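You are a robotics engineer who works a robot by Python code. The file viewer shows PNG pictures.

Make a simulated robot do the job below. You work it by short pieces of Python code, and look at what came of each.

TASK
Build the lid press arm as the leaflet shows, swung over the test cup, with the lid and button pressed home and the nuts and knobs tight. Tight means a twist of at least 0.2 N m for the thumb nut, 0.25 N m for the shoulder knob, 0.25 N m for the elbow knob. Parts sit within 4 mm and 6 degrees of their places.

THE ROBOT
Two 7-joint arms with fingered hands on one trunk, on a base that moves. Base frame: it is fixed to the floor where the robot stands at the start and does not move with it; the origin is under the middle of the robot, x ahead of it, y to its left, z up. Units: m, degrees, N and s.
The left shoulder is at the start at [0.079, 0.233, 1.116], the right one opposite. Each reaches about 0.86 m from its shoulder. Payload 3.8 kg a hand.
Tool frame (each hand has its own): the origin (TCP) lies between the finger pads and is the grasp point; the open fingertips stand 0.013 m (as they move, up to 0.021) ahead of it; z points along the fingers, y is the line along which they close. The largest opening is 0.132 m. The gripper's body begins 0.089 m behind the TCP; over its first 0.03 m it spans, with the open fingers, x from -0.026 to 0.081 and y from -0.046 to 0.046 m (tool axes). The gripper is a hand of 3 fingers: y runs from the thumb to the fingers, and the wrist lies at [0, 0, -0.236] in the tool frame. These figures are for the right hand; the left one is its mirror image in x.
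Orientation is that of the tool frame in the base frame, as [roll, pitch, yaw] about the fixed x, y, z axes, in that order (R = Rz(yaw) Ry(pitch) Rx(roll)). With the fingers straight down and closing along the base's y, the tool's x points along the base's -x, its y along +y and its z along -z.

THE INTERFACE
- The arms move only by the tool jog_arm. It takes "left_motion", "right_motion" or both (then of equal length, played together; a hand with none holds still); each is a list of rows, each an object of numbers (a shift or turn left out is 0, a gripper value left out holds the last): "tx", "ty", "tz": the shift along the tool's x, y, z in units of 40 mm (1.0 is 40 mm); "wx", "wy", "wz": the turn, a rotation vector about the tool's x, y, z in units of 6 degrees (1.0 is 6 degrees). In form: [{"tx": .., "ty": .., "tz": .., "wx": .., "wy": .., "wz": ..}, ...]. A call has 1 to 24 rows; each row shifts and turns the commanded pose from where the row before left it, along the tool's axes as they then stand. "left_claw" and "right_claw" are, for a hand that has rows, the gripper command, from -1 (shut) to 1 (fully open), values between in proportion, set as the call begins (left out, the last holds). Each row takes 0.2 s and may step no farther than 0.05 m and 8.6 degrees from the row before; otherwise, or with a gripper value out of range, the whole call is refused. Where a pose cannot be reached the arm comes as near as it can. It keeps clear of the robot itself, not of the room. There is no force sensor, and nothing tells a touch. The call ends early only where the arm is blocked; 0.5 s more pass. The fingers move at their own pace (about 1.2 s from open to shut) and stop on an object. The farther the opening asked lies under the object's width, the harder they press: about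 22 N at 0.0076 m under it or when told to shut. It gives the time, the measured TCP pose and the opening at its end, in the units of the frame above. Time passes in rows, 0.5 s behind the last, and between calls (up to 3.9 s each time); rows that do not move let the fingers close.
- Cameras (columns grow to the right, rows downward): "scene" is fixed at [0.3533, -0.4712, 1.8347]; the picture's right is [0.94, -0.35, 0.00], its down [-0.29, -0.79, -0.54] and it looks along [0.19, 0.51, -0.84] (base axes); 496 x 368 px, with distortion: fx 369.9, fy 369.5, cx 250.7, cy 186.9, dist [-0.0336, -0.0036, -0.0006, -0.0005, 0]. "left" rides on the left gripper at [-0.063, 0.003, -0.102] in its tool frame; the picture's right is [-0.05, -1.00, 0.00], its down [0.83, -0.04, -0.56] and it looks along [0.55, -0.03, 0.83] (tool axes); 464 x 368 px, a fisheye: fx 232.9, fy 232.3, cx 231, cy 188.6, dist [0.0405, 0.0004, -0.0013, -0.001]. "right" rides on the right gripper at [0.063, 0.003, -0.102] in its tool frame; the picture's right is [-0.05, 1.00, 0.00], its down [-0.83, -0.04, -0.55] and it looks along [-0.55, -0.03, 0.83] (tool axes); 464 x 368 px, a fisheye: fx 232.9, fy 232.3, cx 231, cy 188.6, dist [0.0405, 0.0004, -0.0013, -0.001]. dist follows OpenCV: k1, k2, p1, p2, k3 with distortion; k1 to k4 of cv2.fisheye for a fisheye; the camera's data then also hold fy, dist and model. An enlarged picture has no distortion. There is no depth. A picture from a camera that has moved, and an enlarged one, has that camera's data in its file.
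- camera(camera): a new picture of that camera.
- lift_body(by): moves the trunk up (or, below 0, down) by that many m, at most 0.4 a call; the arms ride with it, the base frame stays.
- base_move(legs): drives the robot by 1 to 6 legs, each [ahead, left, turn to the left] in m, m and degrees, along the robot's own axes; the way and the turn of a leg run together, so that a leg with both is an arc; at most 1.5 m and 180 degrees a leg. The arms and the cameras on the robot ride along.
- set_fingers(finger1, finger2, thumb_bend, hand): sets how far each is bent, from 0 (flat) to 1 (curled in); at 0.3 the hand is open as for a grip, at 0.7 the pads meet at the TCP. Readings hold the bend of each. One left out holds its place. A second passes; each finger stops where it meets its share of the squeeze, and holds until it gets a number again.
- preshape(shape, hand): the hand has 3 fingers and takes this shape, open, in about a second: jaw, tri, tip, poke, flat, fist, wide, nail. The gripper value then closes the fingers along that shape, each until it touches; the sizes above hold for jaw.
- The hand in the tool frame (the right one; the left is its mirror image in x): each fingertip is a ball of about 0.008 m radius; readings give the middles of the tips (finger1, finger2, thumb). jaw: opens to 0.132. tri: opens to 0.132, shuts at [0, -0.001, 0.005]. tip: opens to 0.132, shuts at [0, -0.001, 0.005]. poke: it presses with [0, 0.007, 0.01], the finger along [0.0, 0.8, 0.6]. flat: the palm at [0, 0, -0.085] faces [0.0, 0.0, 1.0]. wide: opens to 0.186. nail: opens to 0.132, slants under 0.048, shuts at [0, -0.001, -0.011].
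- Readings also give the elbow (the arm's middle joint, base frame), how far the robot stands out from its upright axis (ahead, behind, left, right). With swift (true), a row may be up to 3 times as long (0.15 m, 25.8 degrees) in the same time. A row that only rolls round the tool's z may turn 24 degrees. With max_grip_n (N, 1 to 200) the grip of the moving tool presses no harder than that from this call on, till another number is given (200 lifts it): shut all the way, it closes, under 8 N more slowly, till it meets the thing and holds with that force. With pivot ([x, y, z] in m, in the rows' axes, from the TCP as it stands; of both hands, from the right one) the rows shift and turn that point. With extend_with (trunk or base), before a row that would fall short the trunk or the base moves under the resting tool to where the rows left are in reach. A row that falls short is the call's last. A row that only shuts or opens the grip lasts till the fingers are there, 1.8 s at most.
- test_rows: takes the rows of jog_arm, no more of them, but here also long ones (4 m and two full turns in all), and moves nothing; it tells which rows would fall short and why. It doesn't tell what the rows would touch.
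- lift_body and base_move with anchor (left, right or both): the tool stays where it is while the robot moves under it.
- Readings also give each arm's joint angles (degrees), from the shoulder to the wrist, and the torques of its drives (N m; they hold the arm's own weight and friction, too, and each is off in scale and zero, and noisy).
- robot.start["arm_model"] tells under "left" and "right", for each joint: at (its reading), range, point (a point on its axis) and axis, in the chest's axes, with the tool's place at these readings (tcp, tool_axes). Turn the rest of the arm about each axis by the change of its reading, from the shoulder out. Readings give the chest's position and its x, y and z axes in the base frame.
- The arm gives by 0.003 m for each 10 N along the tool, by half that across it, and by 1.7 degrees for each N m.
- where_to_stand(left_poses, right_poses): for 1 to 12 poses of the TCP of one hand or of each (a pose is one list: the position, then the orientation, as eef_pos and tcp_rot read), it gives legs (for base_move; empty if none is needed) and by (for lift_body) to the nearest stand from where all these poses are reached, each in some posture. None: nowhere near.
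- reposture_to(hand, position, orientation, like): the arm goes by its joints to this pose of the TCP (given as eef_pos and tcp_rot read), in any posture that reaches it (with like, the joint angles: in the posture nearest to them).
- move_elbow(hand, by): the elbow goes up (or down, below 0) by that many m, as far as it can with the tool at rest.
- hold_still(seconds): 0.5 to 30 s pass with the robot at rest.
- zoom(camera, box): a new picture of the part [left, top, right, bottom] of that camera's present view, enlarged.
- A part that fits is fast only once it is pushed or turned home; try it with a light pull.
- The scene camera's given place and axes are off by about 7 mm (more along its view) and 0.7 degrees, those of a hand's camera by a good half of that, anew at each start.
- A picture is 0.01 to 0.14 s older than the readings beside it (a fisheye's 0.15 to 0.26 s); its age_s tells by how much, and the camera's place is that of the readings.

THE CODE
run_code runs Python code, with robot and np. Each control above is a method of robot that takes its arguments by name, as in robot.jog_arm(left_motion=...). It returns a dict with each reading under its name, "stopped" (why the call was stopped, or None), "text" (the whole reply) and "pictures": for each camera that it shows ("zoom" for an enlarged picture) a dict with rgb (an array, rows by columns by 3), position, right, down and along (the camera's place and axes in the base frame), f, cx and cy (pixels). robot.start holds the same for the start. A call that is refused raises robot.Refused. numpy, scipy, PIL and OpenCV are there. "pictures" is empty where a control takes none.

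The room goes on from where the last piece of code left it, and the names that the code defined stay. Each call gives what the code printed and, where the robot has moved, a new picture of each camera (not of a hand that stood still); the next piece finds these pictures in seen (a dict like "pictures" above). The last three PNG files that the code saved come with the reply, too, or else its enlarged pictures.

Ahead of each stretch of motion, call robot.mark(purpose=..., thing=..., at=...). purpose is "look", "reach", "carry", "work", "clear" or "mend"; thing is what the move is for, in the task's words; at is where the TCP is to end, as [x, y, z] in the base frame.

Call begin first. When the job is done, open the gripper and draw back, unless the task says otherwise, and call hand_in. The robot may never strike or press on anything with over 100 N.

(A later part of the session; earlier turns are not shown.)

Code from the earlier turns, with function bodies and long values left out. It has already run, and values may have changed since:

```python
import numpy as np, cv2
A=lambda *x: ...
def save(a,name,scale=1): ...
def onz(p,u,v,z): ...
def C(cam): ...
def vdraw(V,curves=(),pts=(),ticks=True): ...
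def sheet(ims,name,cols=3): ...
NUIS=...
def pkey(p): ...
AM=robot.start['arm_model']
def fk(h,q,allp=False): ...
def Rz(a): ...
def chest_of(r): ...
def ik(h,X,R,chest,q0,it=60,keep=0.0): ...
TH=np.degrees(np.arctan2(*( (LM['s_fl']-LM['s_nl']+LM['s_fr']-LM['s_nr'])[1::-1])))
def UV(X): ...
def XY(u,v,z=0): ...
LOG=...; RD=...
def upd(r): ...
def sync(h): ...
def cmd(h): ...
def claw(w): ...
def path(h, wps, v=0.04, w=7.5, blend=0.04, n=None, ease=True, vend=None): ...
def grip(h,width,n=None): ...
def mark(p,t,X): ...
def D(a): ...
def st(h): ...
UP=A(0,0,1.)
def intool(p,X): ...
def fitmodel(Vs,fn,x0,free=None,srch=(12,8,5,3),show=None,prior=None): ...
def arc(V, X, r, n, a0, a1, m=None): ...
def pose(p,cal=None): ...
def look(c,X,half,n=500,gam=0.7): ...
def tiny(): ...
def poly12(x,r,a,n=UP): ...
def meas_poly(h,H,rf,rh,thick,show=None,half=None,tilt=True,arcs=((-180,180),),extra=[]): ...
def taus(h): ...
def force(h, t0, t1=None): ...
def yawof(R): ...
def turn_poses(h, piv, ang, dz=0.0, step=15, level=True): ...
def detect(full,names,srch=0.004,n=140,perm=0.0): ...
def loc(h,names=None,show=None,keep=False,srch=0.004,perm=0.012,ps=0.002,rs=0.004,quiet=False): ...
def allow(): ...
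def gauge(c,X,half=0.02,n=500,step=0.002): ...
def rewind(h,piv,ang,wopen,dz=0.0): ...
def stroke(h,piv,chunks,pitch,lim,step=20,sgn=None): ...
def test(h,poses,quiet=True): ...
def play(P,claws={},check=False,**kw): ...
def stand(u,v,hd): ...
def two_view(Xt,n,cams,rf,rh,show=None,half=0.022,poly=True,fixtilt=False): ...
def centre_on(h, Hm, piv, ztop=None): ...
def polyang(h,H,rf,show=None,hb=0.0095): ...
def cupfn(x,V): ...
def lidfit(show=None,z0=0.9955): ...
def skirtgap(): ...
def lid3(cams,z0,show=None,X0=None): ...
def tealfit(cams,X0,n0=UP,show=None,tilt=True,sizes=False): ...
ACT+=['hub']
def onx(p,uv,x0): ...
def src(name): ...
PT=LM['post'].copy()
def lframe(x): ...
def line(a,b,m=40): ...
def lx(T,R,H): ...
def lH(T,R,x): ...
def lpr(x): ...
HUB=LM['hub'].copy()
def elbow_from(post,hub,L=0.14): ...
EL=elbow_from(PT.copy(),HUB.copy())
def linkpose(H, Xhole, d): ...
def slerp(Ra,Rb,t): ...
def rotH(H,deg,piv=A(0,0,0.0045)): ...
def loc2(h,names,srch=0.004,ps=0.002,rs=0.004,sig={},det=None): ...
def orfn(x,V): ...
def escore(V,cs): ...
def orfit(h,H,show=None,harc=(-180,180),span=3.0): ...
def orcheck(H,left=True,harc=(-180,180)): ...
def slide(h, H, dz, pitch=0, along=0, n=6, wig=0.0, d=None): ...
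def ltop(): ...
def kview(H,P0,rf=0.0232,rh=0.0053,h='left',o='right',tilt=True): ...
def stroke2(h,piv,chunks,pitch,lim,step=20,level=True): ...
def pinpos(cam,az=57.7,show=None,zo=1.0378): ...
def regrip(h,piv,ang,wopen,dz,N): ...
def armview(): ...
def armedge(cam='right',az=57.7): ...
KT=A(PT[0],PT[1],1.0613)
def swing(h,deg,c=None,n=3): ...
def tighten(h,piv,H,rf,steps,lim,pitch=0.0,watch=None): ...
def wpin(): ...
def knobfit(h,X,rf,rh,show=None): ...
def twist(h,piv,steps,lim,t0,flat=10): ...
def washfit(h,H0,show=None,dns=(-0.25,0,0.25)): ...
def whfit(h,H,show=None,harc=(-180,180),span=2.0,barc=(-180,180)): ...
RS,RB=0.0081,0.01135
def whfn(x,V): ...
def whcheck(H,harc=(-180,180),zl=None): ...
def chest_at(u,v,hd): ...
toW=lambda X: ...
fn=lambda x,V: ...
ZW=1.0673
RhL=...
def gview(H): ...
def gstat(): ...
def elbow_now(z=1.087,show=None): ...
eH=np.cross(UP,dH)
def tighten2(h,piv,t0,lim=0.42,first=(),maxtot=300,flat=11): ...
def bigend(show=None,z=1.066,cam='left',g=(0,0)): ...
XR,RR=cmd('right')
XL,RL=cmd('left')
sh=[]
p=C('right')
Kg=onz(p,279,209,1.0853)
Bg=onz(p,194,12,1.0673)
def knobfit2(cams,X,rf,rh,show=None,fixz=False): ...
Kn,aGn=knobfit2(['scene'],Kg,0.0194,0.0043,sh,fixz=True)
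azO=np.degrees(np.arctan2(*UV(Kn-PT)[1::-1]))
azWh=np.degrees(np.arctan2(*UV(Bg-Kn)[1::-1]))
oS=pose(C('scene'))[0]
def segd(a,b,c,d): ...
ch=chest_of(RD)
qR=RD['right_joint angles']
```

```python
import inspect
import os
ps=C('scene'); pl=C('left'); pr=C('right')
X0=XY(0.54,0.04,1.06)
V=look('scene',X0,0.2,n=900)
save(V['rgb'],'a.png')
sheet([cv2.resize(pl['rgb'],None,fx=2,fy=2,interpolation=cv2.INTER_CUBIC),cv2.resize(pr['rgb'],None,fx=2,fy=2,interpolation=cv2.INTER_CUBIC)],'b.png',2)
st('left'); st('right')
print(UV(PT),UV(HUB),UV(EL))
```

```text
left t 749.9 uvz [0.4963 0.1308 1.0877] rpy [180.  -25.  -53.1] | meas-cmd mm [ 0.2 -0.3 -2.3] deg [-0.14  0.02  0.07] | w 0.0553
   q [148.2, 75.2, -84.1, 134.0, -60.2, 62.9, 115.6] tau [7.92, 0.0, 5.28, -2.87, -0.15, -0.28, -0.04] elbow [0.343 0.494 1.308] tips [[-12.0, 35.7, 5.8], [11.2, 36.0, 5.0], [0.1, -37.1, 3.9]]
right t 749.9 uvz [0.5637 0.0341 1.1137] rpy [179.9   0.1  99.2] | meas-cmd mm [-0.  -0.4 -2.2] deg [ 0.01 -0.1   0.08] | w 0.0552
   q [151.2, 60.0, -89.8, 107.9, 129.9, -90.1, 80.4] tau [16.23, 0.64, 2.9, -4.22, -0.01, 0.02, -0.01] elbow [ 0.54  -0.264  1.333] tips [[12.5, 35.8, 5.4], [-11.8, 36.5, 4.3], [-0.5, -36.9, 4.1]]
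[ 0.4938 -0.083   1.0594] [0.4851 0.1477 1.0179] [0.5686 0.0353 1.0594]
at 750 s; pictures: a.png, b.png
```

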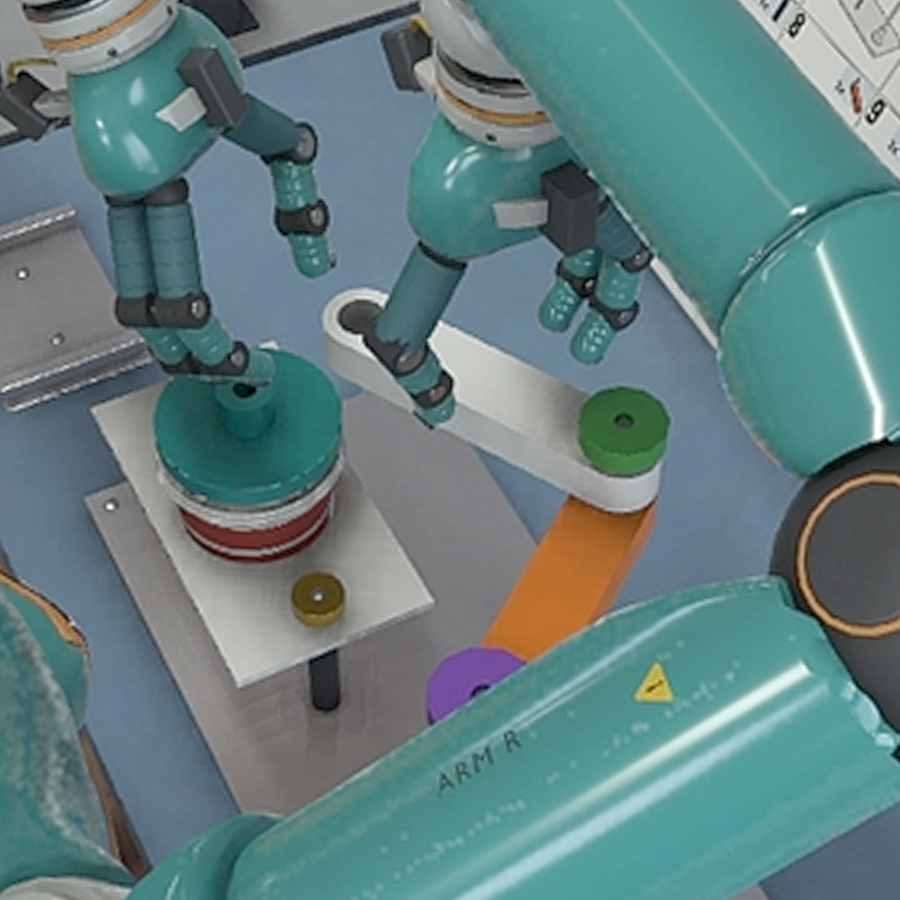

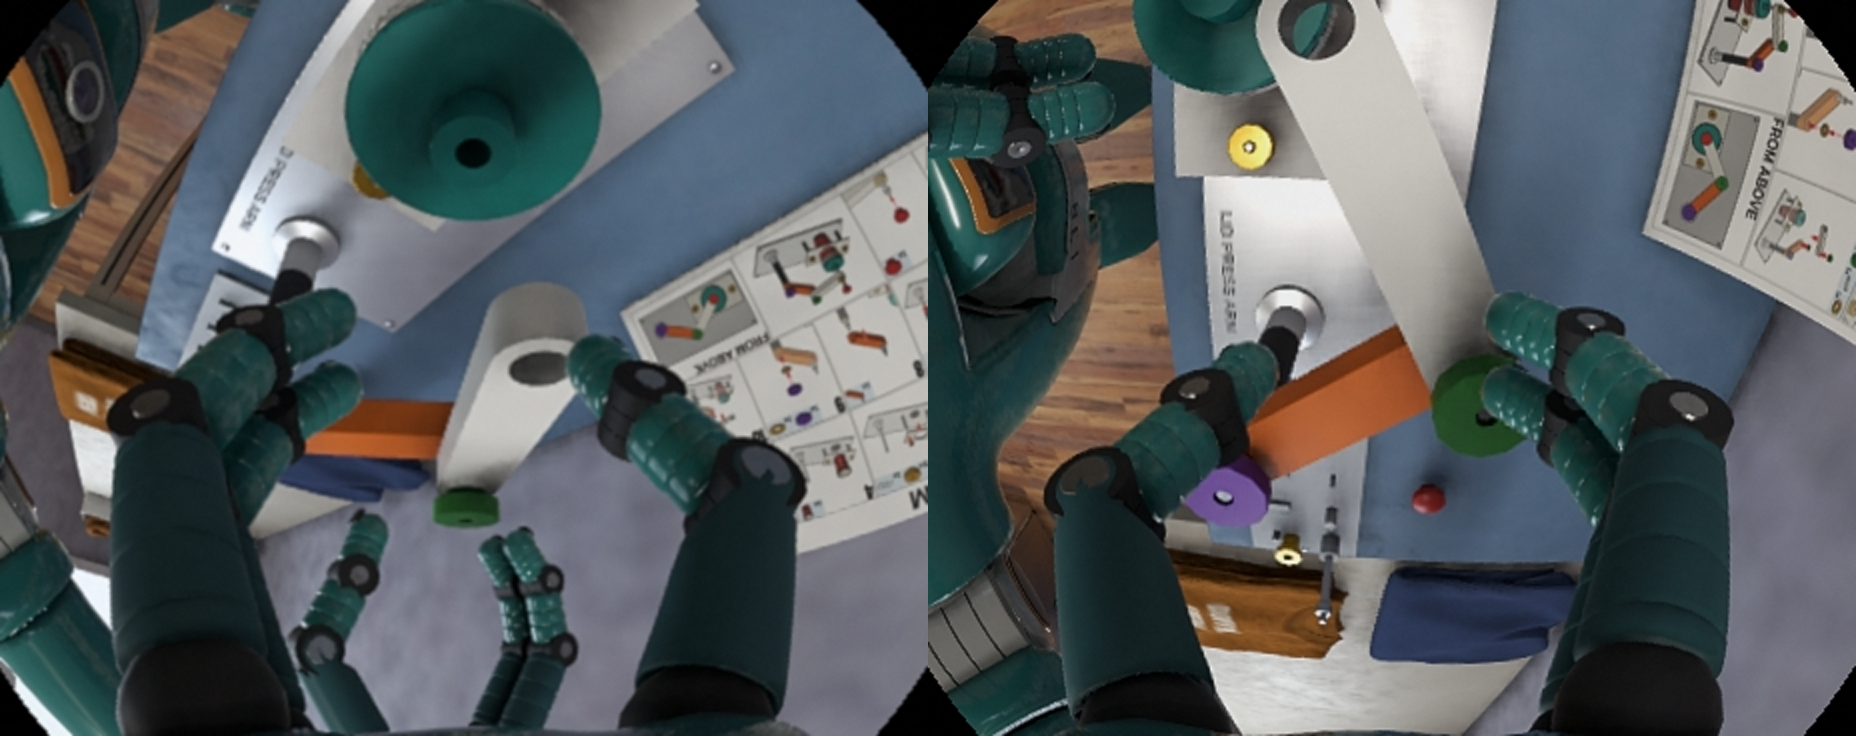

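View /workdir/runs/start0/leaflet.png

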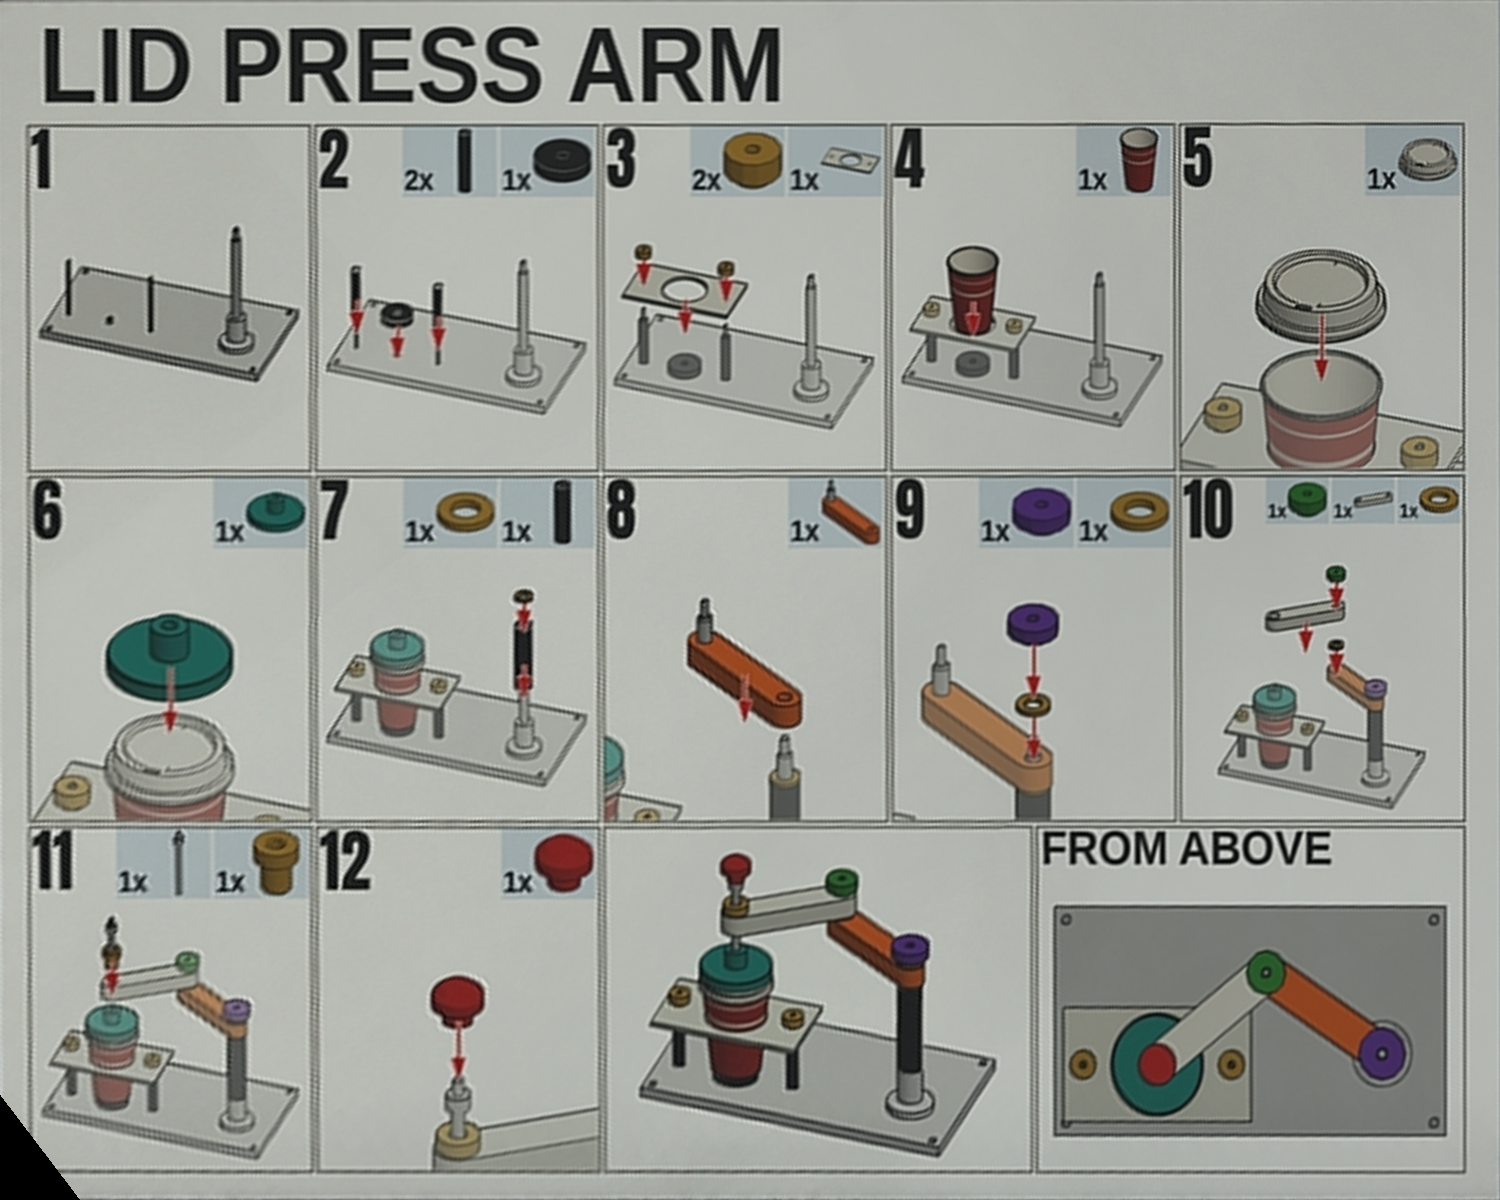

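```python
sh=[]
loc('right'); loc('left')
dv=lambda a: XY(np.cos(np.radians(a)),np.sin(np.radians(a)),0)
def chain(ao,aw,z=ZW,s=0.14): 
    P=PT+0.14*dv(ao)+s*dv(aw); return A(P[0],P[1],z)
def chainfit(cams,ao,aw,show=None):
    Vs=[]
    for c in cams:
        V=look(c,chain(ao,aw),0.03,n=500); Vs.append(V)
    fn=lambda x,V:[arc(V,chain(np.degrees(x[0]),np.degrees(x[1])),RB,UP,-180,180)]
    x,m=fitmodel(Vs,fn,np.radians([ao,aw]),srch=(22,14,8,5,3),show=show); ao,aw=np.degrees(x)
    print('   orange %.2f white %.2f big hole'%(ao,aw),UV(chain(ao,aw)),'med %.2f'%m); return ao,aw
print(chainfit(['right'],37.0,119.7,sh)); print(chainfit(['left'],37.0,119.7,sh))
Kg,ag=knobfit2(['scene'],chain(37,119.7,1.0853,0),0.0194,0.0043,sh,fixz=True)
Kg,ag=knobfit2(['right'],chain(37,119.7,1.0853,0),0.0194,0.0043,sh,fixz=True)
Kp,ap=knobfit2(['right'],KT,0.0232,0.0053,sh,fixz=True)
sheet(sh,'a.png',3); print(UV(RhL[:,0]),UV(RhL[:,2]))
```

```text
loc right corr [-1.  -0.2 -0.4] [0.02 0.01 0.  ] sd [0.6 0.4 1. ] bush:0.0 stR:0.0 FEW
loc left corr [-1.2  0.4 -1.4] [-0.    0.03 -0.  ] sd [0.3 0.2 0.3] s_fl:0.0 s_nr:0.1 s_fr:0.0 stR:0.2 hub:0.1 
   orange 36.94 white 119.55 big hole [0.5366 0.1229 1.0673] med 0.50
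(np.float64(36.94337540450839), np.float64(119.54716876004669))
   orange 36.84 white 119.46 big hole [0.537  0.1228 1.0673] med 0.27
(np.float64(36.839240389089696), np.float64(119.46104488513497))
   knob top [0.6059 0.0013 1.0853] angle to table 20.1 med 0.52
   knob top [0.6056 0.0016 1.0853] angle to table 20.3 med 0.76
   knob top [ 0.4937 -0.0829  1.0613] angle to table 29.8 med 0.29
[ 0.5423 -0.7262  0.4226] [ 0.2529 -0.3386 -0.9063]
at 750 s; pictures: a.png
```

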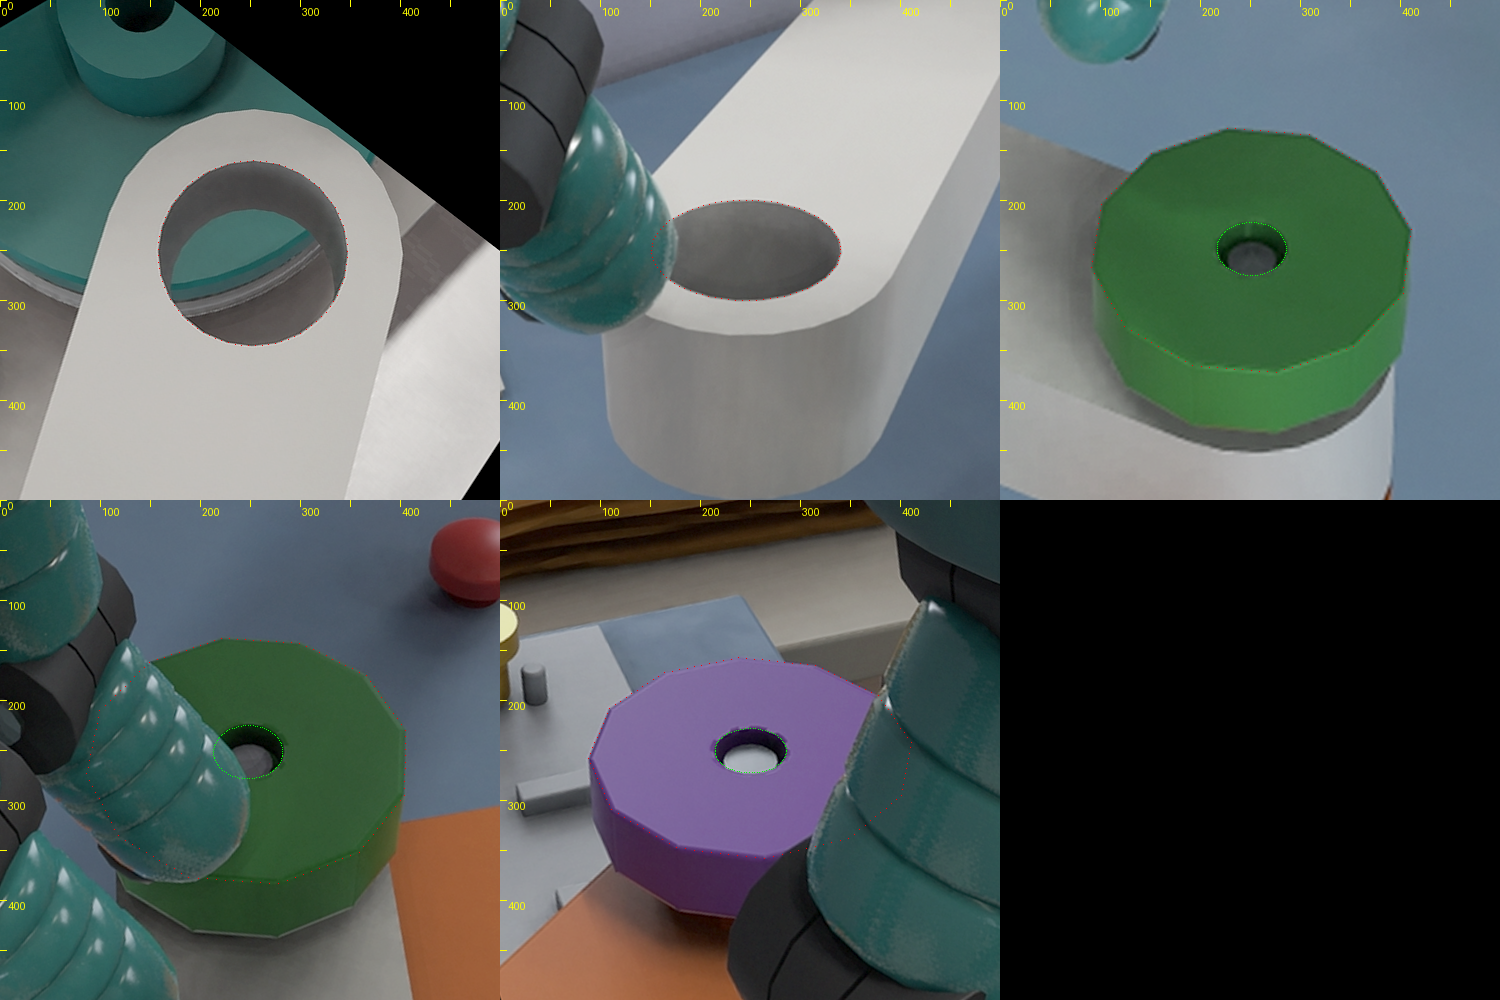

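```python
sync('left'); sync('right')
def Lpose(ao,aw,s=0.113,z=1.0552):
    R=Rz(aw-126.75)@RhL; return chain(ao,aw,z,s)-R@A(0,-0.0005,0.005),R
XL,RL=Lpose(36.9,119.5)
XRw=XY(0.69,-0.125,1.115)
Pr=path('right',[(XRw,D(120))],v=0.04)
x0,r0=cmd('left')
Pl=[cmd('left')]*2+path('left',[(x0+UP*0.004+(XL-x0)*A(.5,.5,0),None),(A(XL[0],XL[1],x0[2]+0.004),RL),(XL,RL)],v=0.02,blend=0.012)
print(len(Pr),len(Pl)); test('right',Pr); test('left',Pl)
```

```text
8 9
at 750 s; pictures: scene
```

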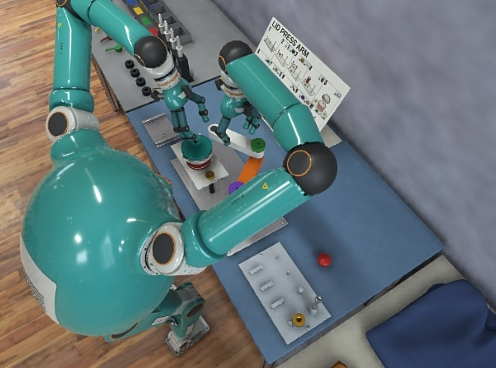

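```python
mark('mend','white forearm',XL)
Pl=[cmd('left')]+Pl
play({'right':Pr,'left':Pl})
st('left'); st('right'); loc('left')
sh=[]; print(chainfit(['left'],36.9,119.5,sh))
Kg,ag=knobfit2(['scene'],chain(36.9,119.5,1.0853,0),0.0194,0.0043,sh,fixz=True)
Kp,ap=knobfit2(['scene'],KT,0.0232,0.0053,sh,fixz=True)
print('grip point in tool',intool(C('left'),chain(36.9,119.5,1.0552,0.113)).round(1))
sheet(sh,'a.png',3)
```

```text
left t 752.4 uvz [0.5489 0.0995 1.06  ] rpy [179.8 -24.8 -60.3] | meas-cmd mm [ 0.3 -1.5  0.2] deg [0.14 0.24 0.14] | w 0.0553
   q [141.9, 65.8, -86.8, 124.5, -64.1, 59.4, 105.3] tau [9.99, 1.94, 6.14, -2.2, 0.02, -0.25, -0.09] elbow [0.393 0.462 1.295] tips [[-12.0, 35.7, 5.8], [11.2, 36.0, 5.0], [0.1, -37.1, 3.9]]
right t 752.4 uvz [ 0.6909 -0.1259  1.1171] rpy [180.   -0.1 119.8] | meas-cmd mm [ 0.9 -0.9  2.1] deg [ 0.09 -0.   -0.17] | w 0.0556
   q [140.4, 79.0, -89.1, 96.4, 118.7, -102.1, 30.8] tau [16.44, -1.26, 3.21, -2.67, -0.01, 0.05, 0.0] elbow [ 0.529 -0.365  1.273] tips [[12.5, 35.8, 5.4], [-11.8, 36.5, 4.3], [-0.5, -36.9, 4.1]]
loc left corr [-4.9 11.7  8.1] [0.04 0.21 1.33] sd [1.2 0.8 0.8] s_nr:0.4 s_fr:0.4 FEW
   orange 37.60 white 118.47 big hole [0.538  0.1255 1.0673] med 0.83
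(np.float64(37.59793509673846), np.float64(118.47410993899892))
   knob top [0.6059 0.0013 1.0853] angle to table 22.1 med 0.40
   knob top [ 0.4938 -0.0829  1.0613] angle to table 29.7 med 0.31
grip point in tool [ 7.   2.9 17.1]
at 752 s; pictures: scene, right, left, a.png
```

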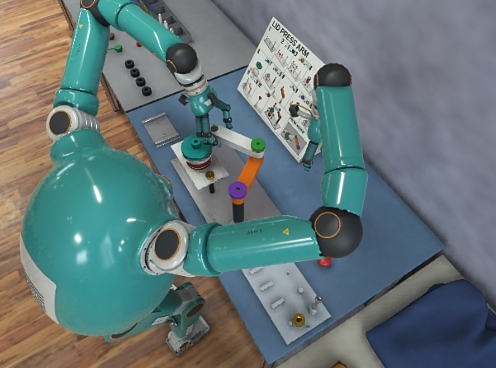

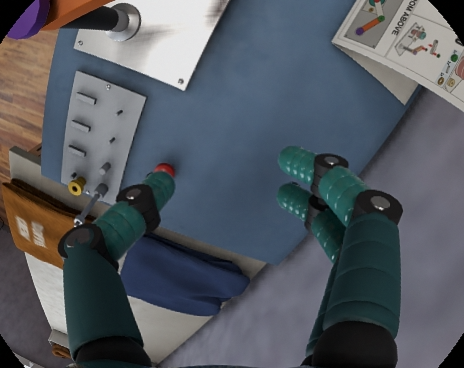

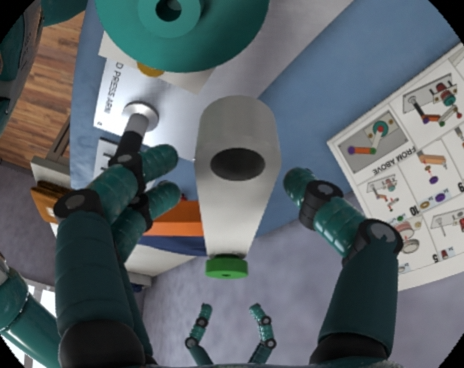

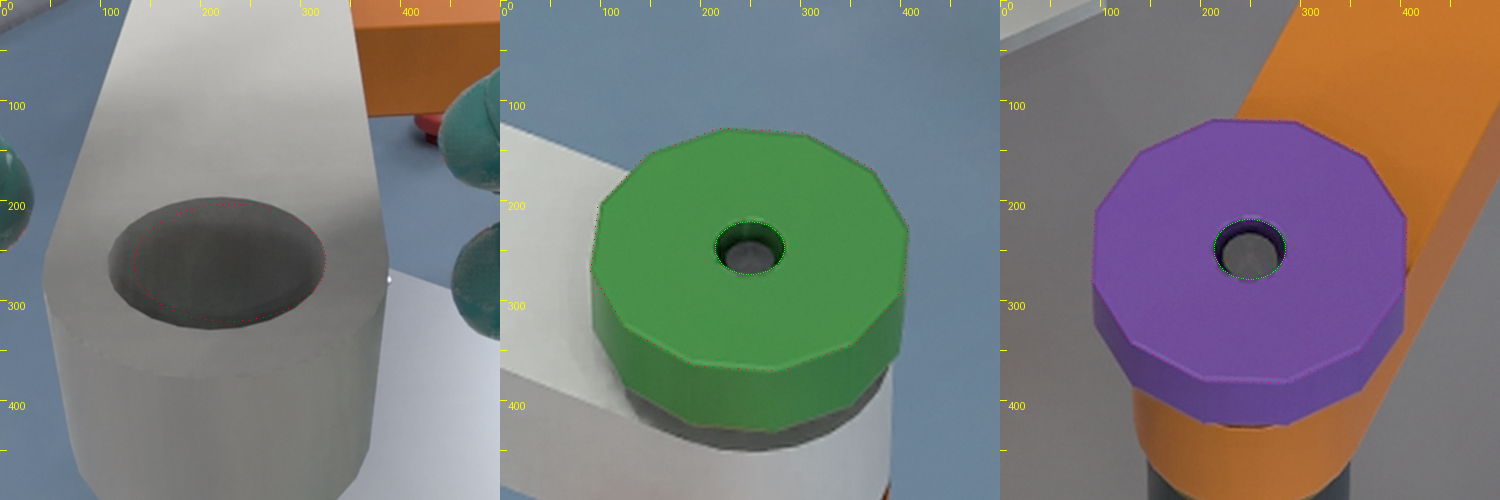

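```python
NUIS.pop(pkey(C('left')),None)
def holeL(B,show=None,cam='left'):
    V=look(cam,B,0.026,n=500)
    fn=lambda x,V:[arc(V,x[:3],RB,UP,-180,180),arc(V,x[:3]-UP*0.024,0.0179,UP,-50,50)]
    rs=[fitmodel([V],fn,[*(B+UP*dz+eH*de)],srch=(30,22,14,8,5,3)) for dz in (-0.002,0.002) for de in (-0.002,0.002)]
    x,m=max(rs,key=lambda r:escore(V,fn(r[0],V)))
    if show is not None: show.append(vdraw(V,fn(x,V)))
    print('   hole seen at',UV(x),'minus expected',(UV(x-B)*1000).round(1),'med %.2f'%m,'in tool',intool(C(cam),x).round(1)); return x
sh=[]; B=chain(36.9,119.5); x=holeL(B,sh)
print('grip point in tool',intool(C('left'),x+chain(36.9,119.5,1.0552,0.113)-B).round(1))
sheet(sh,'a.png',3)
```

```text
hole seen at [0.5373 0.1217 1.067 ] minus expected [ 0.5 -1.2 -0.3] med 0.25 in tool [-19.8  -0.9 -16.9]
grip point in tool [-0.3 -0.8  5.4]
at 752 s; pictures: a.png
```

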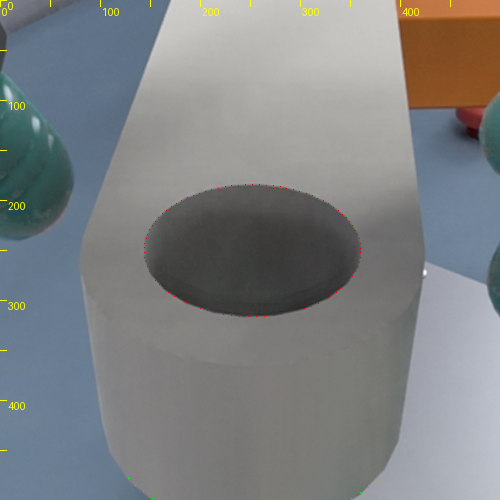

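```python
XT,RT_=Lpose(57.7,126.6)
mark('mend','white forearm swung back over the test cup',XT)
grip('left',0.0,18); t0=taus('left'); print('w',RD['left_width'])
def seg(a,b,n): return [Lpose(36.9+(57.7-36.9)*t,119.5+(126.6-119.5)*t) for t in np.linspace(a,b,n+1)[1:]]
ok=True
for a,b,n in ((0,0.2,3),(0.2,0.96,8)):
    play({'left':seg(a,b,n)}); F=force('left',t0); print('t',RD['time_s'],b,F,'w',RD['left_width'],RD['left_fingertips'])
    if np.linalg.norm(F[0])>16: ok=False; break
grip('left',0.031,18); print('w',RD['left_width'],force('left',t0))
st('left')
sh=[]
ao=36.9+(57.7-36.9)*b; aw=119.5+7.1*b
Kg,ag=knobfit2(['scene'],chain(ao,aw,1.0853,0),0.0194,0.0043,sh,fixz=True)
Kp,ap=knobfit2(['scene'],KT,0.0232,0.0053,sh,fixz=True)
print('orange az',np.degrees(np.arctan2(*UV(Kg-PT)[1::-1])))
sheet(sh,'a.png',3)
```

```text
w 0.0211
t 755.1 0.2 (array([-3. , -1.3,  1.5]), 0.35) w 0.0217 [[-0.0123, 0.019, 0.0059], [0.0122, 0.0192, 0.0052], [0.0003, -0.0199, 0.0027]]
t 757.2 0.96 (array([-1.6,  1.1,  2.4]), 0.06) w 0.0 [[-0.0124, 0.001, 0.0048], [0.0121, 0.0013, 0.0043], [0.0002, -0.0053, 0.0024]]
w 0.0315 (array([-1.6,  1.1,  3.1]), 0.09)
left t 758.4 uvz [0.5024 0.1265 1.0609] rpy [179.9 -24.8 -53.7] | meas-cmd mm [ 0.7 -0.2  1.2] deg [ 0.14  0.21 -0.05] | w 0.0315
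   q [145.2, 73.5, -86.1, 135.9, -65.2, 59.6, 117.2] tau [8.45, 0.31, 5.11, -2.47, -0.11, -0.31, -0.03] elbow [0.354 0.491 1.298] tips [[-12.6, 24.8, 5.9], [12.3, 23.9, 5.2], [-0.4, -25.4, 4.8]]
   knob top [0.5722 0.0348 1.0853] angle to table 27.8 med 0.27
   knob top [ 0.4938 -0.0829  1.0613] angle to table 1.8 med 0.23
orange az 56.34212578936452
at 758 s; pictures: scene, left, a.png
```

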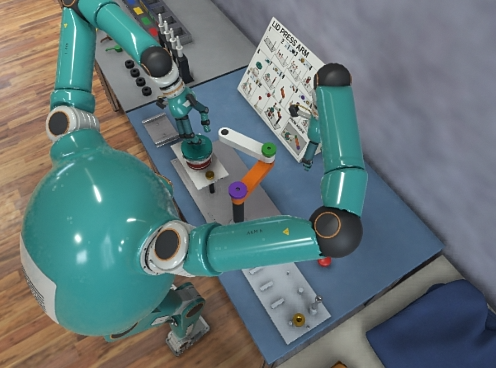

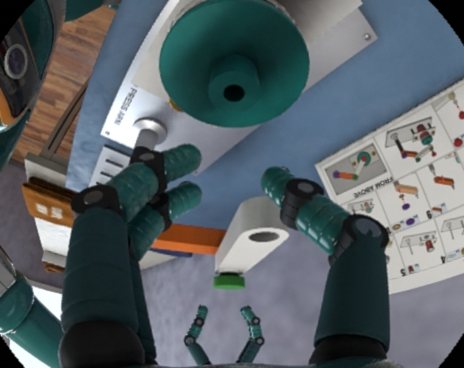

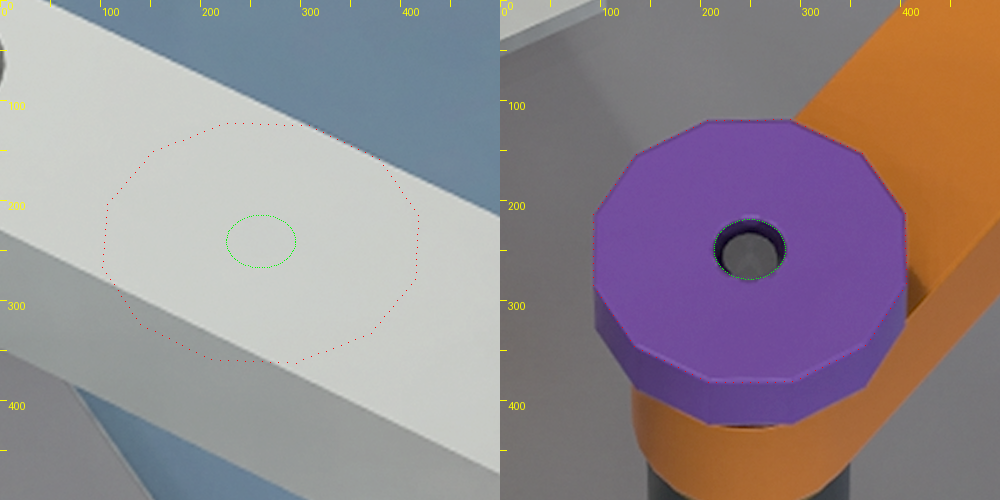

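```python
ps=C('scene')
print(UV(onz(ps,269,149,1.0853)),UV(onz(ps,225,131,1.0673)))
sh=[]
Kg,ag=knobfit2(['scene'],onz(ps,269,149,1.0853),0.0194,0.0043,sh,fixz=True)
ao=np.degrees(np.arctan2(*UV(Kg-PT)[1::-1])); B=onz(ps,225,131,1.0673); aw=np.degrees(np.arctan2(*UV(B-Kg)[1::-1])); print(ao,aw,np.linalg.norm((Kg-PT)[:2]))
loc('left')
print(chainfit(['scene'],ao,aw,sh)); print(chainfit(['left'],ao,aw,sh))
sheet(sh,'a.png',3)
last=None
for L in LOG:
    if L.get('time_s',0)>520:
        print('%.1f L %.4f R %.4f'%(L['time_s'],L['left_width'],L['right_width']),UV(A(L['left_eef_pos'])).round(4),(A(L['left_fingertips'])*1000).round(0).astype(int).tolist(),UV(A(L['right_eef_pos'])).round(3))
```

```text
2 0.199  1.0834] [[-12, 39, 5], [12, 38, 5], [1, -39, 4]] [ 0.49  -0.338  0.879]
558.1 L 0.0595 R 0.0179 [0.6803 0.1988 1.0831] [[-12, 39, 5], [12, 38, 5], [1, -39, 4]] [0.568 0.03  1.104]
559.4 L 0.0595 R 0.0179 [0.6803 0.199  1.0832] [[-12, 39, 5], [12, 38, 5], [1, -39, 4]] [0.568 0.031 1.076]
560.9 L 0.0595 R 0.0180 [0.6798 0.199  1.0829] [[-12, 39, 5], [12, 38, 5], [1, -39, 4]] [0.569 0.031 1.068]
562.3 L 0.0595 R 0.0479 [0.6798 0.199  1.083 ] [[-12, 39, 5], [12, 38, 5], [1, -39, 4]] [0.569 0.031 1.069]
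566.1 L 0.0595 R 0.0517 [0.6798 0.199  1.0832] [[-12, 39, 5], [12, 38, 5], [1, -39, 4]] [ 0.716 -0.371  0.883]
567.2 L 0.0595 R 0.0517 [0.6798 0.199  1.0832] [[-12, 39, 5], [12, 38, 5], [1, -39, 4]] [ 0.714 -0.37   0.857]
568.5 L 0.0595 R 0.0305 [0.6798 0.1989 1.0829] [[-12, 39, 5], [12, 38, 5], [1, -39, 4]] [ 0.715 -0.371  0.857]
573.3 L 0.0595 R 0.0299 [0.6797 0.1989 1.083 ] [[-12, 39, 5], [12, 38, 5], [1, -39, 4]] [0.532 0.087 1.109]
574.6 L 0.0595 R 0.0294 [0.6798 0.199  1.0831] [[-12, 39, 5], [12, 38, 5], [1, -39, 4]] [0.531 0.082 1.084]
575.9 L 0.0595 R 0.0298 [0.6798 0.199  1.0829] [[-12, 39, 5], [12, 38, 5], [1, -39, 4]] [0.531 0.084 1.078]
577.4 L 0.0595 R 0.0296 [0.6798 0.199  1.083 ] [[-12, 39, 5], [12, 38, 5], [1, -39, 4]] [0.531 0.084 1.068]
578.7 L 0.0595 R 0.0293 [0.6798 0.1992 1.083 ] [[-12, 39, 5], [12, 38, 5], [1, -39, 4]] [0.53  0.083 1.06 ]
579.2 L 0.0595 R 0.0293 [0.6796 0.1992 1.083 ] [[-12, 39, 5], [12, 38, 5], [1, -39, 4]] [0.532 0.083 1.06 ]
580.4 L 0.0595 R 0.0531 [0.6797 0.1989 1.083 ] [[-12, 39, 5], [12, 38, 5], [1, -39, 4]] [0.532 0.081 1.06 ]
584.6 L 0.0595 R 0.0548 [0.6798 0.1991 1.083 ] [[-12, 39, 5], [12, 38, 5], [1, -39, 4]] [ 0.733 -0.296  0.976]
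586.3 L 0.0595 R 0.0548 [0.7155 0.3    1.0846] [[-12, 39, 5], [12, 38, 5], [1, -39, 4]] [ 0.872 -0.174  0.978]
587.9 L 0.0595 R 0.0548 [0.7161 0.3001 1.0844] [[-12, 39, 5], [12, 38, 5], [1, -39, 4]] [ 0.882 -0.174  0.879]
589.4 L 0.0595 R 0.0548 [0.7161 0.3001 1.0844] [[-12, 39, 5], [12, 38, 5], [1, -39, 4]] [ 0.884 -0.174  0.857]
590.7 L 0.0595 R 0.0311 [0.7163 0.2981 1.0829] [[-12, 39, 5], [12, 38, 5], [1, -39, 4]] [ 0.884 -0.175  0.857]
592.2 L 0.0595 R 0.0315 [0.7163 0.2981 1.0828] [[-12, 39, 5], [12, 38, 5], [1, -39, 4]] [ 0.884 -0.174  0.886]
596.2 L 0.0595 R 0.0312 [0.4903 0.1389 1.0884] [[-12, 39, 5], [12, 38, 5], [1, -39, 4]] [0.567 0.036 1.106]
597.0 L 0.0595 R 0.0312 [0.4903 0.1392 1.0883] [[-12, 39, 5], [12, 38, 5], [1, -39, 4]] [0.567 0.037 1.102]
598.0 L 0.0595 R 0.0312 [0.4902 0.1392 1.0884] [[-12, 39, 5], [12, 38, 5], [1, -39, 4]] [0.57  0.036 1.096]
598.6 L 0.0595 R 0.0312 [0.4902 0.1391 1.0884] [[-12, 39, 5], [12, 38, 5], [1, -39, 4]] [0.567 0.036 1.091]
599.3 L 0.0595 R 0.0306 [0.4899 0.1393 1.0885] [[-12, 39, 5], [12, 38, 5], [1, -39, 4]] [0.568 0.035 1.09 ]
599.8 L 0.0595 R 0.0312 [0.4898 0.139  1.0886] [[-12, 39, 5], [12, 38, 5], [1, -39, 4]] [0.568 0.035 1.089]
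603.8 L 0.0595 R 0.0315 [0.4902 0.1385 1.0881] [[-12, 39, 5], [12, 38, 5], [1, -39, 4]] [0.568 0.036 1.087]
604.4 L 0.0595 R 0.0343 [0.4907 0.1388 1.0883] [[-12, 39, 5], [12, 38, 5], [1, -39, 4]] [0.568 0.038 1.088]
608.0 L 0.0595 R 0.0511 [0.4906 0.1387 1.0882] [[-12, 39, 5], [12, 38, 5], [1, -39, 4]] [0.568 0.037 1.088]
608.6 L 0.0595 R 0.0511 [0.4907 0.1389 1.0882] [[-12, 39, 5], [12, 38, 5], [1, -39, 4]] [0.568 0.035 1.09 ]
610.8 L 0.0595 R 0.0322 [0.4908 0.1389 1.0882] [[-12, 39, 5], [12, 38, 5], [1, -39, 4]] [0.568 0.035 1.089]
614.6 L 0.0595 R 0.0315 [0.4919 0.1374 1.0867] [[-12, 39, 5], [12, 38, 5], [1, -39, 4]] [0.567 0.036 1.089]
616.1 L 0.0595 R 0.0507 [0.4918 0.1374 1.0867] [[-12, 39, 5], [12, 38, 5], [1, -39, 4]] [0.567 0.035 1.089]
619.6 L 0.0595 R 0.0509 [0.4916 0.1372 1.0872] [[-12, 39, 5], [12, 38, 5], [1, -39, 4]] [0.569 0.035 1.089]
620.1 L 0.0595 R 0.0509 [0.4916 0.1373 1.0868] [[-12, 39, 5], [12, 38, 5], [1, -39, 4]] [0.567 0.037 1.089]
621.4 L 0.0595 R 0.0324 [0.4919 0.1377 1.0866] [[-12, 39, 5], [12, 38, 5], [1, -39, 4]] [0.567 0.037 1.089]
625.2 L 0.0595 R 0.0320 [0.4919 0.1376 1.0867] [[-12, 39, 5], [12, 38, 5], [1, -39, 4]] [0.566 0.037 1.089]
626.4 L 0.0595 R 0.0506 [0.4918 0.1374 1.0867] [[-12, 39, 5], [12, 38, 5], [1, -39, 4]] [0.565 0.037 1.089]
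629.9 L 0.0458 R 0.0507 [0.4958 0.1306 1.0589] [[-11, 31, 5], [12, 31, 6], [0, -32, 3]] [0.568 0.037 1.09 ]
630.8 L 0.0346 R 0.0507 [0.4957 0.1307 1.0588] [[-12, 25, 4], [12, 26, 5], [0, -26, 4]] [0.568 0.036 1.088]
632.2 L 0.0353 R 0.0324 [0.4958 0.1308 1.0588] [[-12, 25, 4], [12, 26, 5], [0, -27, 5]] [0.568 0.037 1.088]
635.6 L 0.0346 R 0.0325 [0.4956 0.1308 1.0585] [[-12, 26, 5], [12, 26, 5], [1, -26, 3]] [0.565 0.035 1.087]
636.6 L 0.0337 R 0.0313 [0.4954 0.1309 1.059 ] [[-12, 26, 6], [12, 26, 5], [0, -27, 5]] [0.567 0.036 1.086]
637.3 L 0.0348 R 0.0354 [0.4957 0.1307 1.0587] [[-12, 26, 5], [12, 26, 5], [0, -26, 4]] [0.566 0.036 1.085]
640.9 L 0.0353 R 0.0511 [0.4948 0.1309 1.0587] [[-12, 26, 5], [12, 26, 5], [0, -27, 3]] [0.567 0.037 1.084]
641.6 L 0.0339 R 0.0511 [0.4948 0.1309 1.0592] [[-12, 26, 5], [12, 26, 6], [0, -27, 3]] [0.567 0.037 1.084]
642.9 L 0.0340 R 0.0323 [0.495  0.1312 1.059 ] [[-12, 26, 5], [12, 25, 5], [-1, -25, 4]] [0.567 0.036 1.084]
644.7 L 0.0360 R 0.0321 [0.4949 0.1308 1.0592] [[-12, 26, 5], [12, 25, 5], [0, -27, 4]] [0.57  0.035 1.083]
645.6 L 0.0354 R 0.0321 [0.4952 0.131  1.059 ] [[-12, 25, 5], [12, 25, 5], [0, -27, 4]] [0.569 0.034 1.083]
646.5 L 0.0349 R 0.0304 [0.4952 0.1312 1.0588] [[-12, 25, 5], [12, 25, 4], [0, -26, 4]] [0.57  0.032 1.084]
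647.2 L 0.0349 R 0.0279 [0.4946 0.1313 1.0589] [[-12, 25, 5], [12, 26, 6], [0, -27, 4]] [0.568 0.032 1.086]
648.0 L 0.0343 R 0.0267 [0.4948 0.1311 1.0589] [[-12, 25, 5], [12, 26, 6], [0, -27, 4]] [0.567 0.032 1.087]
648.8 L 0.0342 R 0.0265 [0.4949 0.1312 1.059 ] [[-12, 25, 5], [12, 26, 6], [0, -27, 4]] [0.568 0.031 1.086]
649.6 L 0.0348 R 0.0265 [0.4953 0.1309 1.0585] [[-12, 25, 5], [12, 26, 6], [0, -28, 4]] [0.567 0.031 1.087]
650.4 L 0.0348 R 0.0264 [0.4954 0.131  1.0581] [[-12, 25, 5], [12, 26, 6], [0, -28, 4]] [0.567 0.031 1.086]
651.3 L 0.0352 R 0.0263 [0.4954 0.1311 1.0585] [[-12, 25, 5], [12, 26, 6], [1, -28, 5]] [0.566 0.032 1.086]
652.1 L 0.0353 R 0.0262 [0.4955 0.1312 1.0584] [[-12, 25, 5], [12, 26, 6], [0, -29, 6]] [0.565 0.032 1.086]
652.9 L 0.0353 R 0.0263 [0.4954 0.1311 1.0582] [[-12, 25, 5], [12, 26, 6], [0, -29, 6]] [0.566 0.033 1.087]
653.7 L 0.0354 R 0.0262 [0.4955 0.1311 1.0582] [[-12, 25, 5], [12, 26, 6], [0, -29, 6]] [0.565 0.032 1.087]
654.7 L 0.0355 R 0.0262 [0.4955 0.131  1.0585] [[-12, 25, 5], [12, 26, 6], [0, -29, 6]] [0.565 0.032 1.086]
655.4 L 0.0358 R 0.0260 [0.4955 0.1312 1.0583] [[-12, 25, 5], [12, 26, 6], [0, -29, 6]] [0.565 0.032 1.086]
656.1 L 0.0354 R 0.0260 [0.4955 0.1312 1.0582] [[-12, 25, 5], [12, 26, 6], [0, -29, 6]] [0.565 0.032 1.086]
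656.9 L 0.0354 R 0.0259 [0.4963 0.1309 1.0579] [[-12, 25, 5], [12, 26, 6], [0, -29, 6]] [0.566 0.033 1.086]
681.8 L 0.0381 R 0.0268 [0.4979 0.1329 1.0601] [[-12, 25, 5], [12, 26, 6], [0, -33, 5]] [0.564 0.035 1.088]
740.9 L 0.0310 R 0.0252 [0.4962 0.1307 1.0593] [[-12, 7, 6], [12, 8, 6], [0, -42, 4]] [0.564 0.036 1.085]
748.2 L 0.0000 R 0.0001 [0.4965 0.1311 1.0875] [[-12, 0, 3], [11, 0, 4], [0, -3, 2]] [0.564 0.033 1.113]
749.4 L 0.0553 R 0.0553 [0.4965 0.131  1.0875] [[-12, 36, 6], [11, 36, 5], [0, -37, 4]] [0.564 0.033 1.113]
749.9 L 0.0553 R 0.0552 [0.4965 0.1311 1.0875] [[-12, 36, 6], [11, 36, 5], [0, -37, 4]] [0.564 0.033 1.113]
752.4 L 0.0553 R 0.0556 [0.5485 0.0991 1.0614] [[-12, 36, 6], [11, 36, 5], [0, -37, 4]] [ 0.691 -0.126  1.115]
753.9 L 0.0211 R 0.0556 [0.5482 0.0995 1.0623] [[-12, 21, 6], [12, 21, 6], [1, -24, 6]] [ 0.691 -0.126  1.115]
755.1 L 0.0217 R 0.0556 [0.5363 0.1058 1.06  ] [[-12, 19, 6], [12, 19, 5], [0, -20, 3]] [ 0.69  -0.126  1.116]
757.2 L 0.0000 R 0.0556 [0.4997 0.1252 1.0603] [[-12, 1, 5], [12, 1, 4], [0, -5, 2]] [ 0.691 -0.126  1.116]
758.4 L 0.0315 R 0.0556 [0.5001 0.1249 1.0603] [[-13, 25, 6], [12, 24, 5], [0, -25, 5]] [ 0.691 -0.126  1.116]
at 758 s; pictures: a.png
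```

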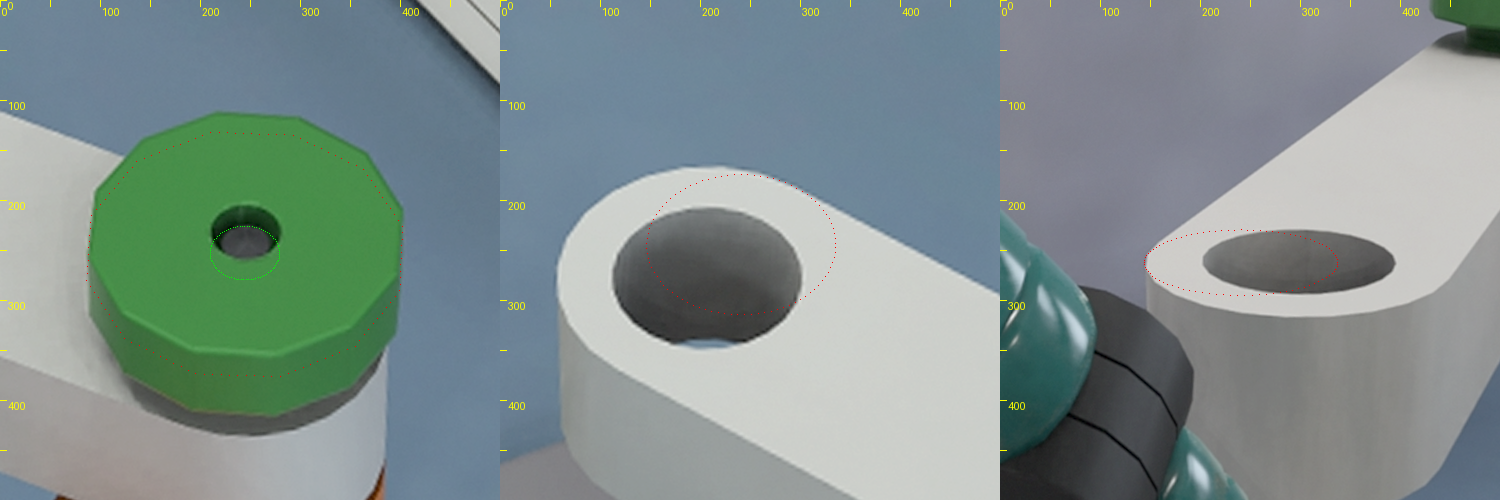

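```python
def scenestate(ao,aw,show=None,knobs=True):
    best=None
    V1=look('scene',chain(ao,aw,1.0853,0),0.04,n=600); V2=look('scene',chain(ao,aw),0.04,n=600)
    f1=lambda x,V:[poly12(x[:3],0.0194,np.degrees(x[3]),UP),arc(V,x[:3],0.0043,UP,-180,180)]
    rs=[fitmodel([V1],f1,[*chain(ao+d,aw,1.0853,0),np.radians(a)],free=[1,1,0,1],srch=(14,8,5,3)) for d in (-3,-1.5,0,1.5,3) for a in (0,10,20)]
    x,m=max(rs,key=lambda r:escore(V1,f1(r[0],V1))); K=x[:3]; ag=(np.degrees(x[3])-TH)%30
    ao2=np.degrees(np.arctan2(*UV(K-PT)[1::-1]))
    f2=lambda y,V:[arc(V,y[:3],RB,UP,-180,180)]
    rs=[fitmodel([V2],f2,[*chain(ao2,aw+d)],free=[1,1,0],srch=(14,8,5,3)) for d in (-6,-4.5,-3,-1.5,0,1.5,3,4.5,6)]
    y,m2=max(rs,key=lambda r:escore(V2,f2(r[0],V2))); aw2=np.degrees(np.arctan2(*UV(y-K)[1::-1]))
    if show is not None: show+=[vdraw(V1,f1(x,V1)),vdraw(V2,f2(y,V2))]
    print('   orange %.2f (r %.1f) white %.2f (r %.1f) green angle %.1f, rel. orange %.1f, rel. white %.1f | elbow'%(ao2,np.linalg.norm((K-PT)[:2])*1000,aw2,np.linalg.norm((y-K)[:2])*1000,ag,(ag-ao2)%30,(ag-aw2)%30),UV(K)[:2],'hole',UV(y)[:2],'med %.2f %.2f'%(m,m2))
    return ao2,aw2
sh=[]
ao,aw=scenestate(28,124,sh)
Kp,ap=knobfit2(['scene'],KT,0.0232,0.0053,sh,fixz=True)
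sheet(sh,'a.png',3)
print(AM['right']['range'])
```

```text
orange 23.70 (r 140.0) white 118.14 (r 139.9) green angle 17.9, rel. orange 24.2, rel. white 19.8 | elbow [ 0.622  -0.0267] hole [0.556  0.0966] med 0.29 0.49
   knob top [ 0.4938 -0.0829  1.0613] angle to table 1.8 med 0.25
[[-66.0, 170.0], [-23.0, 147.0], [-147.0, 147.0], [2.0, 144.0], [-164.0, 164.0], [-115.0, 115.0], [-172.0, 172.0]]
at 758 s; pictures: a.png
```

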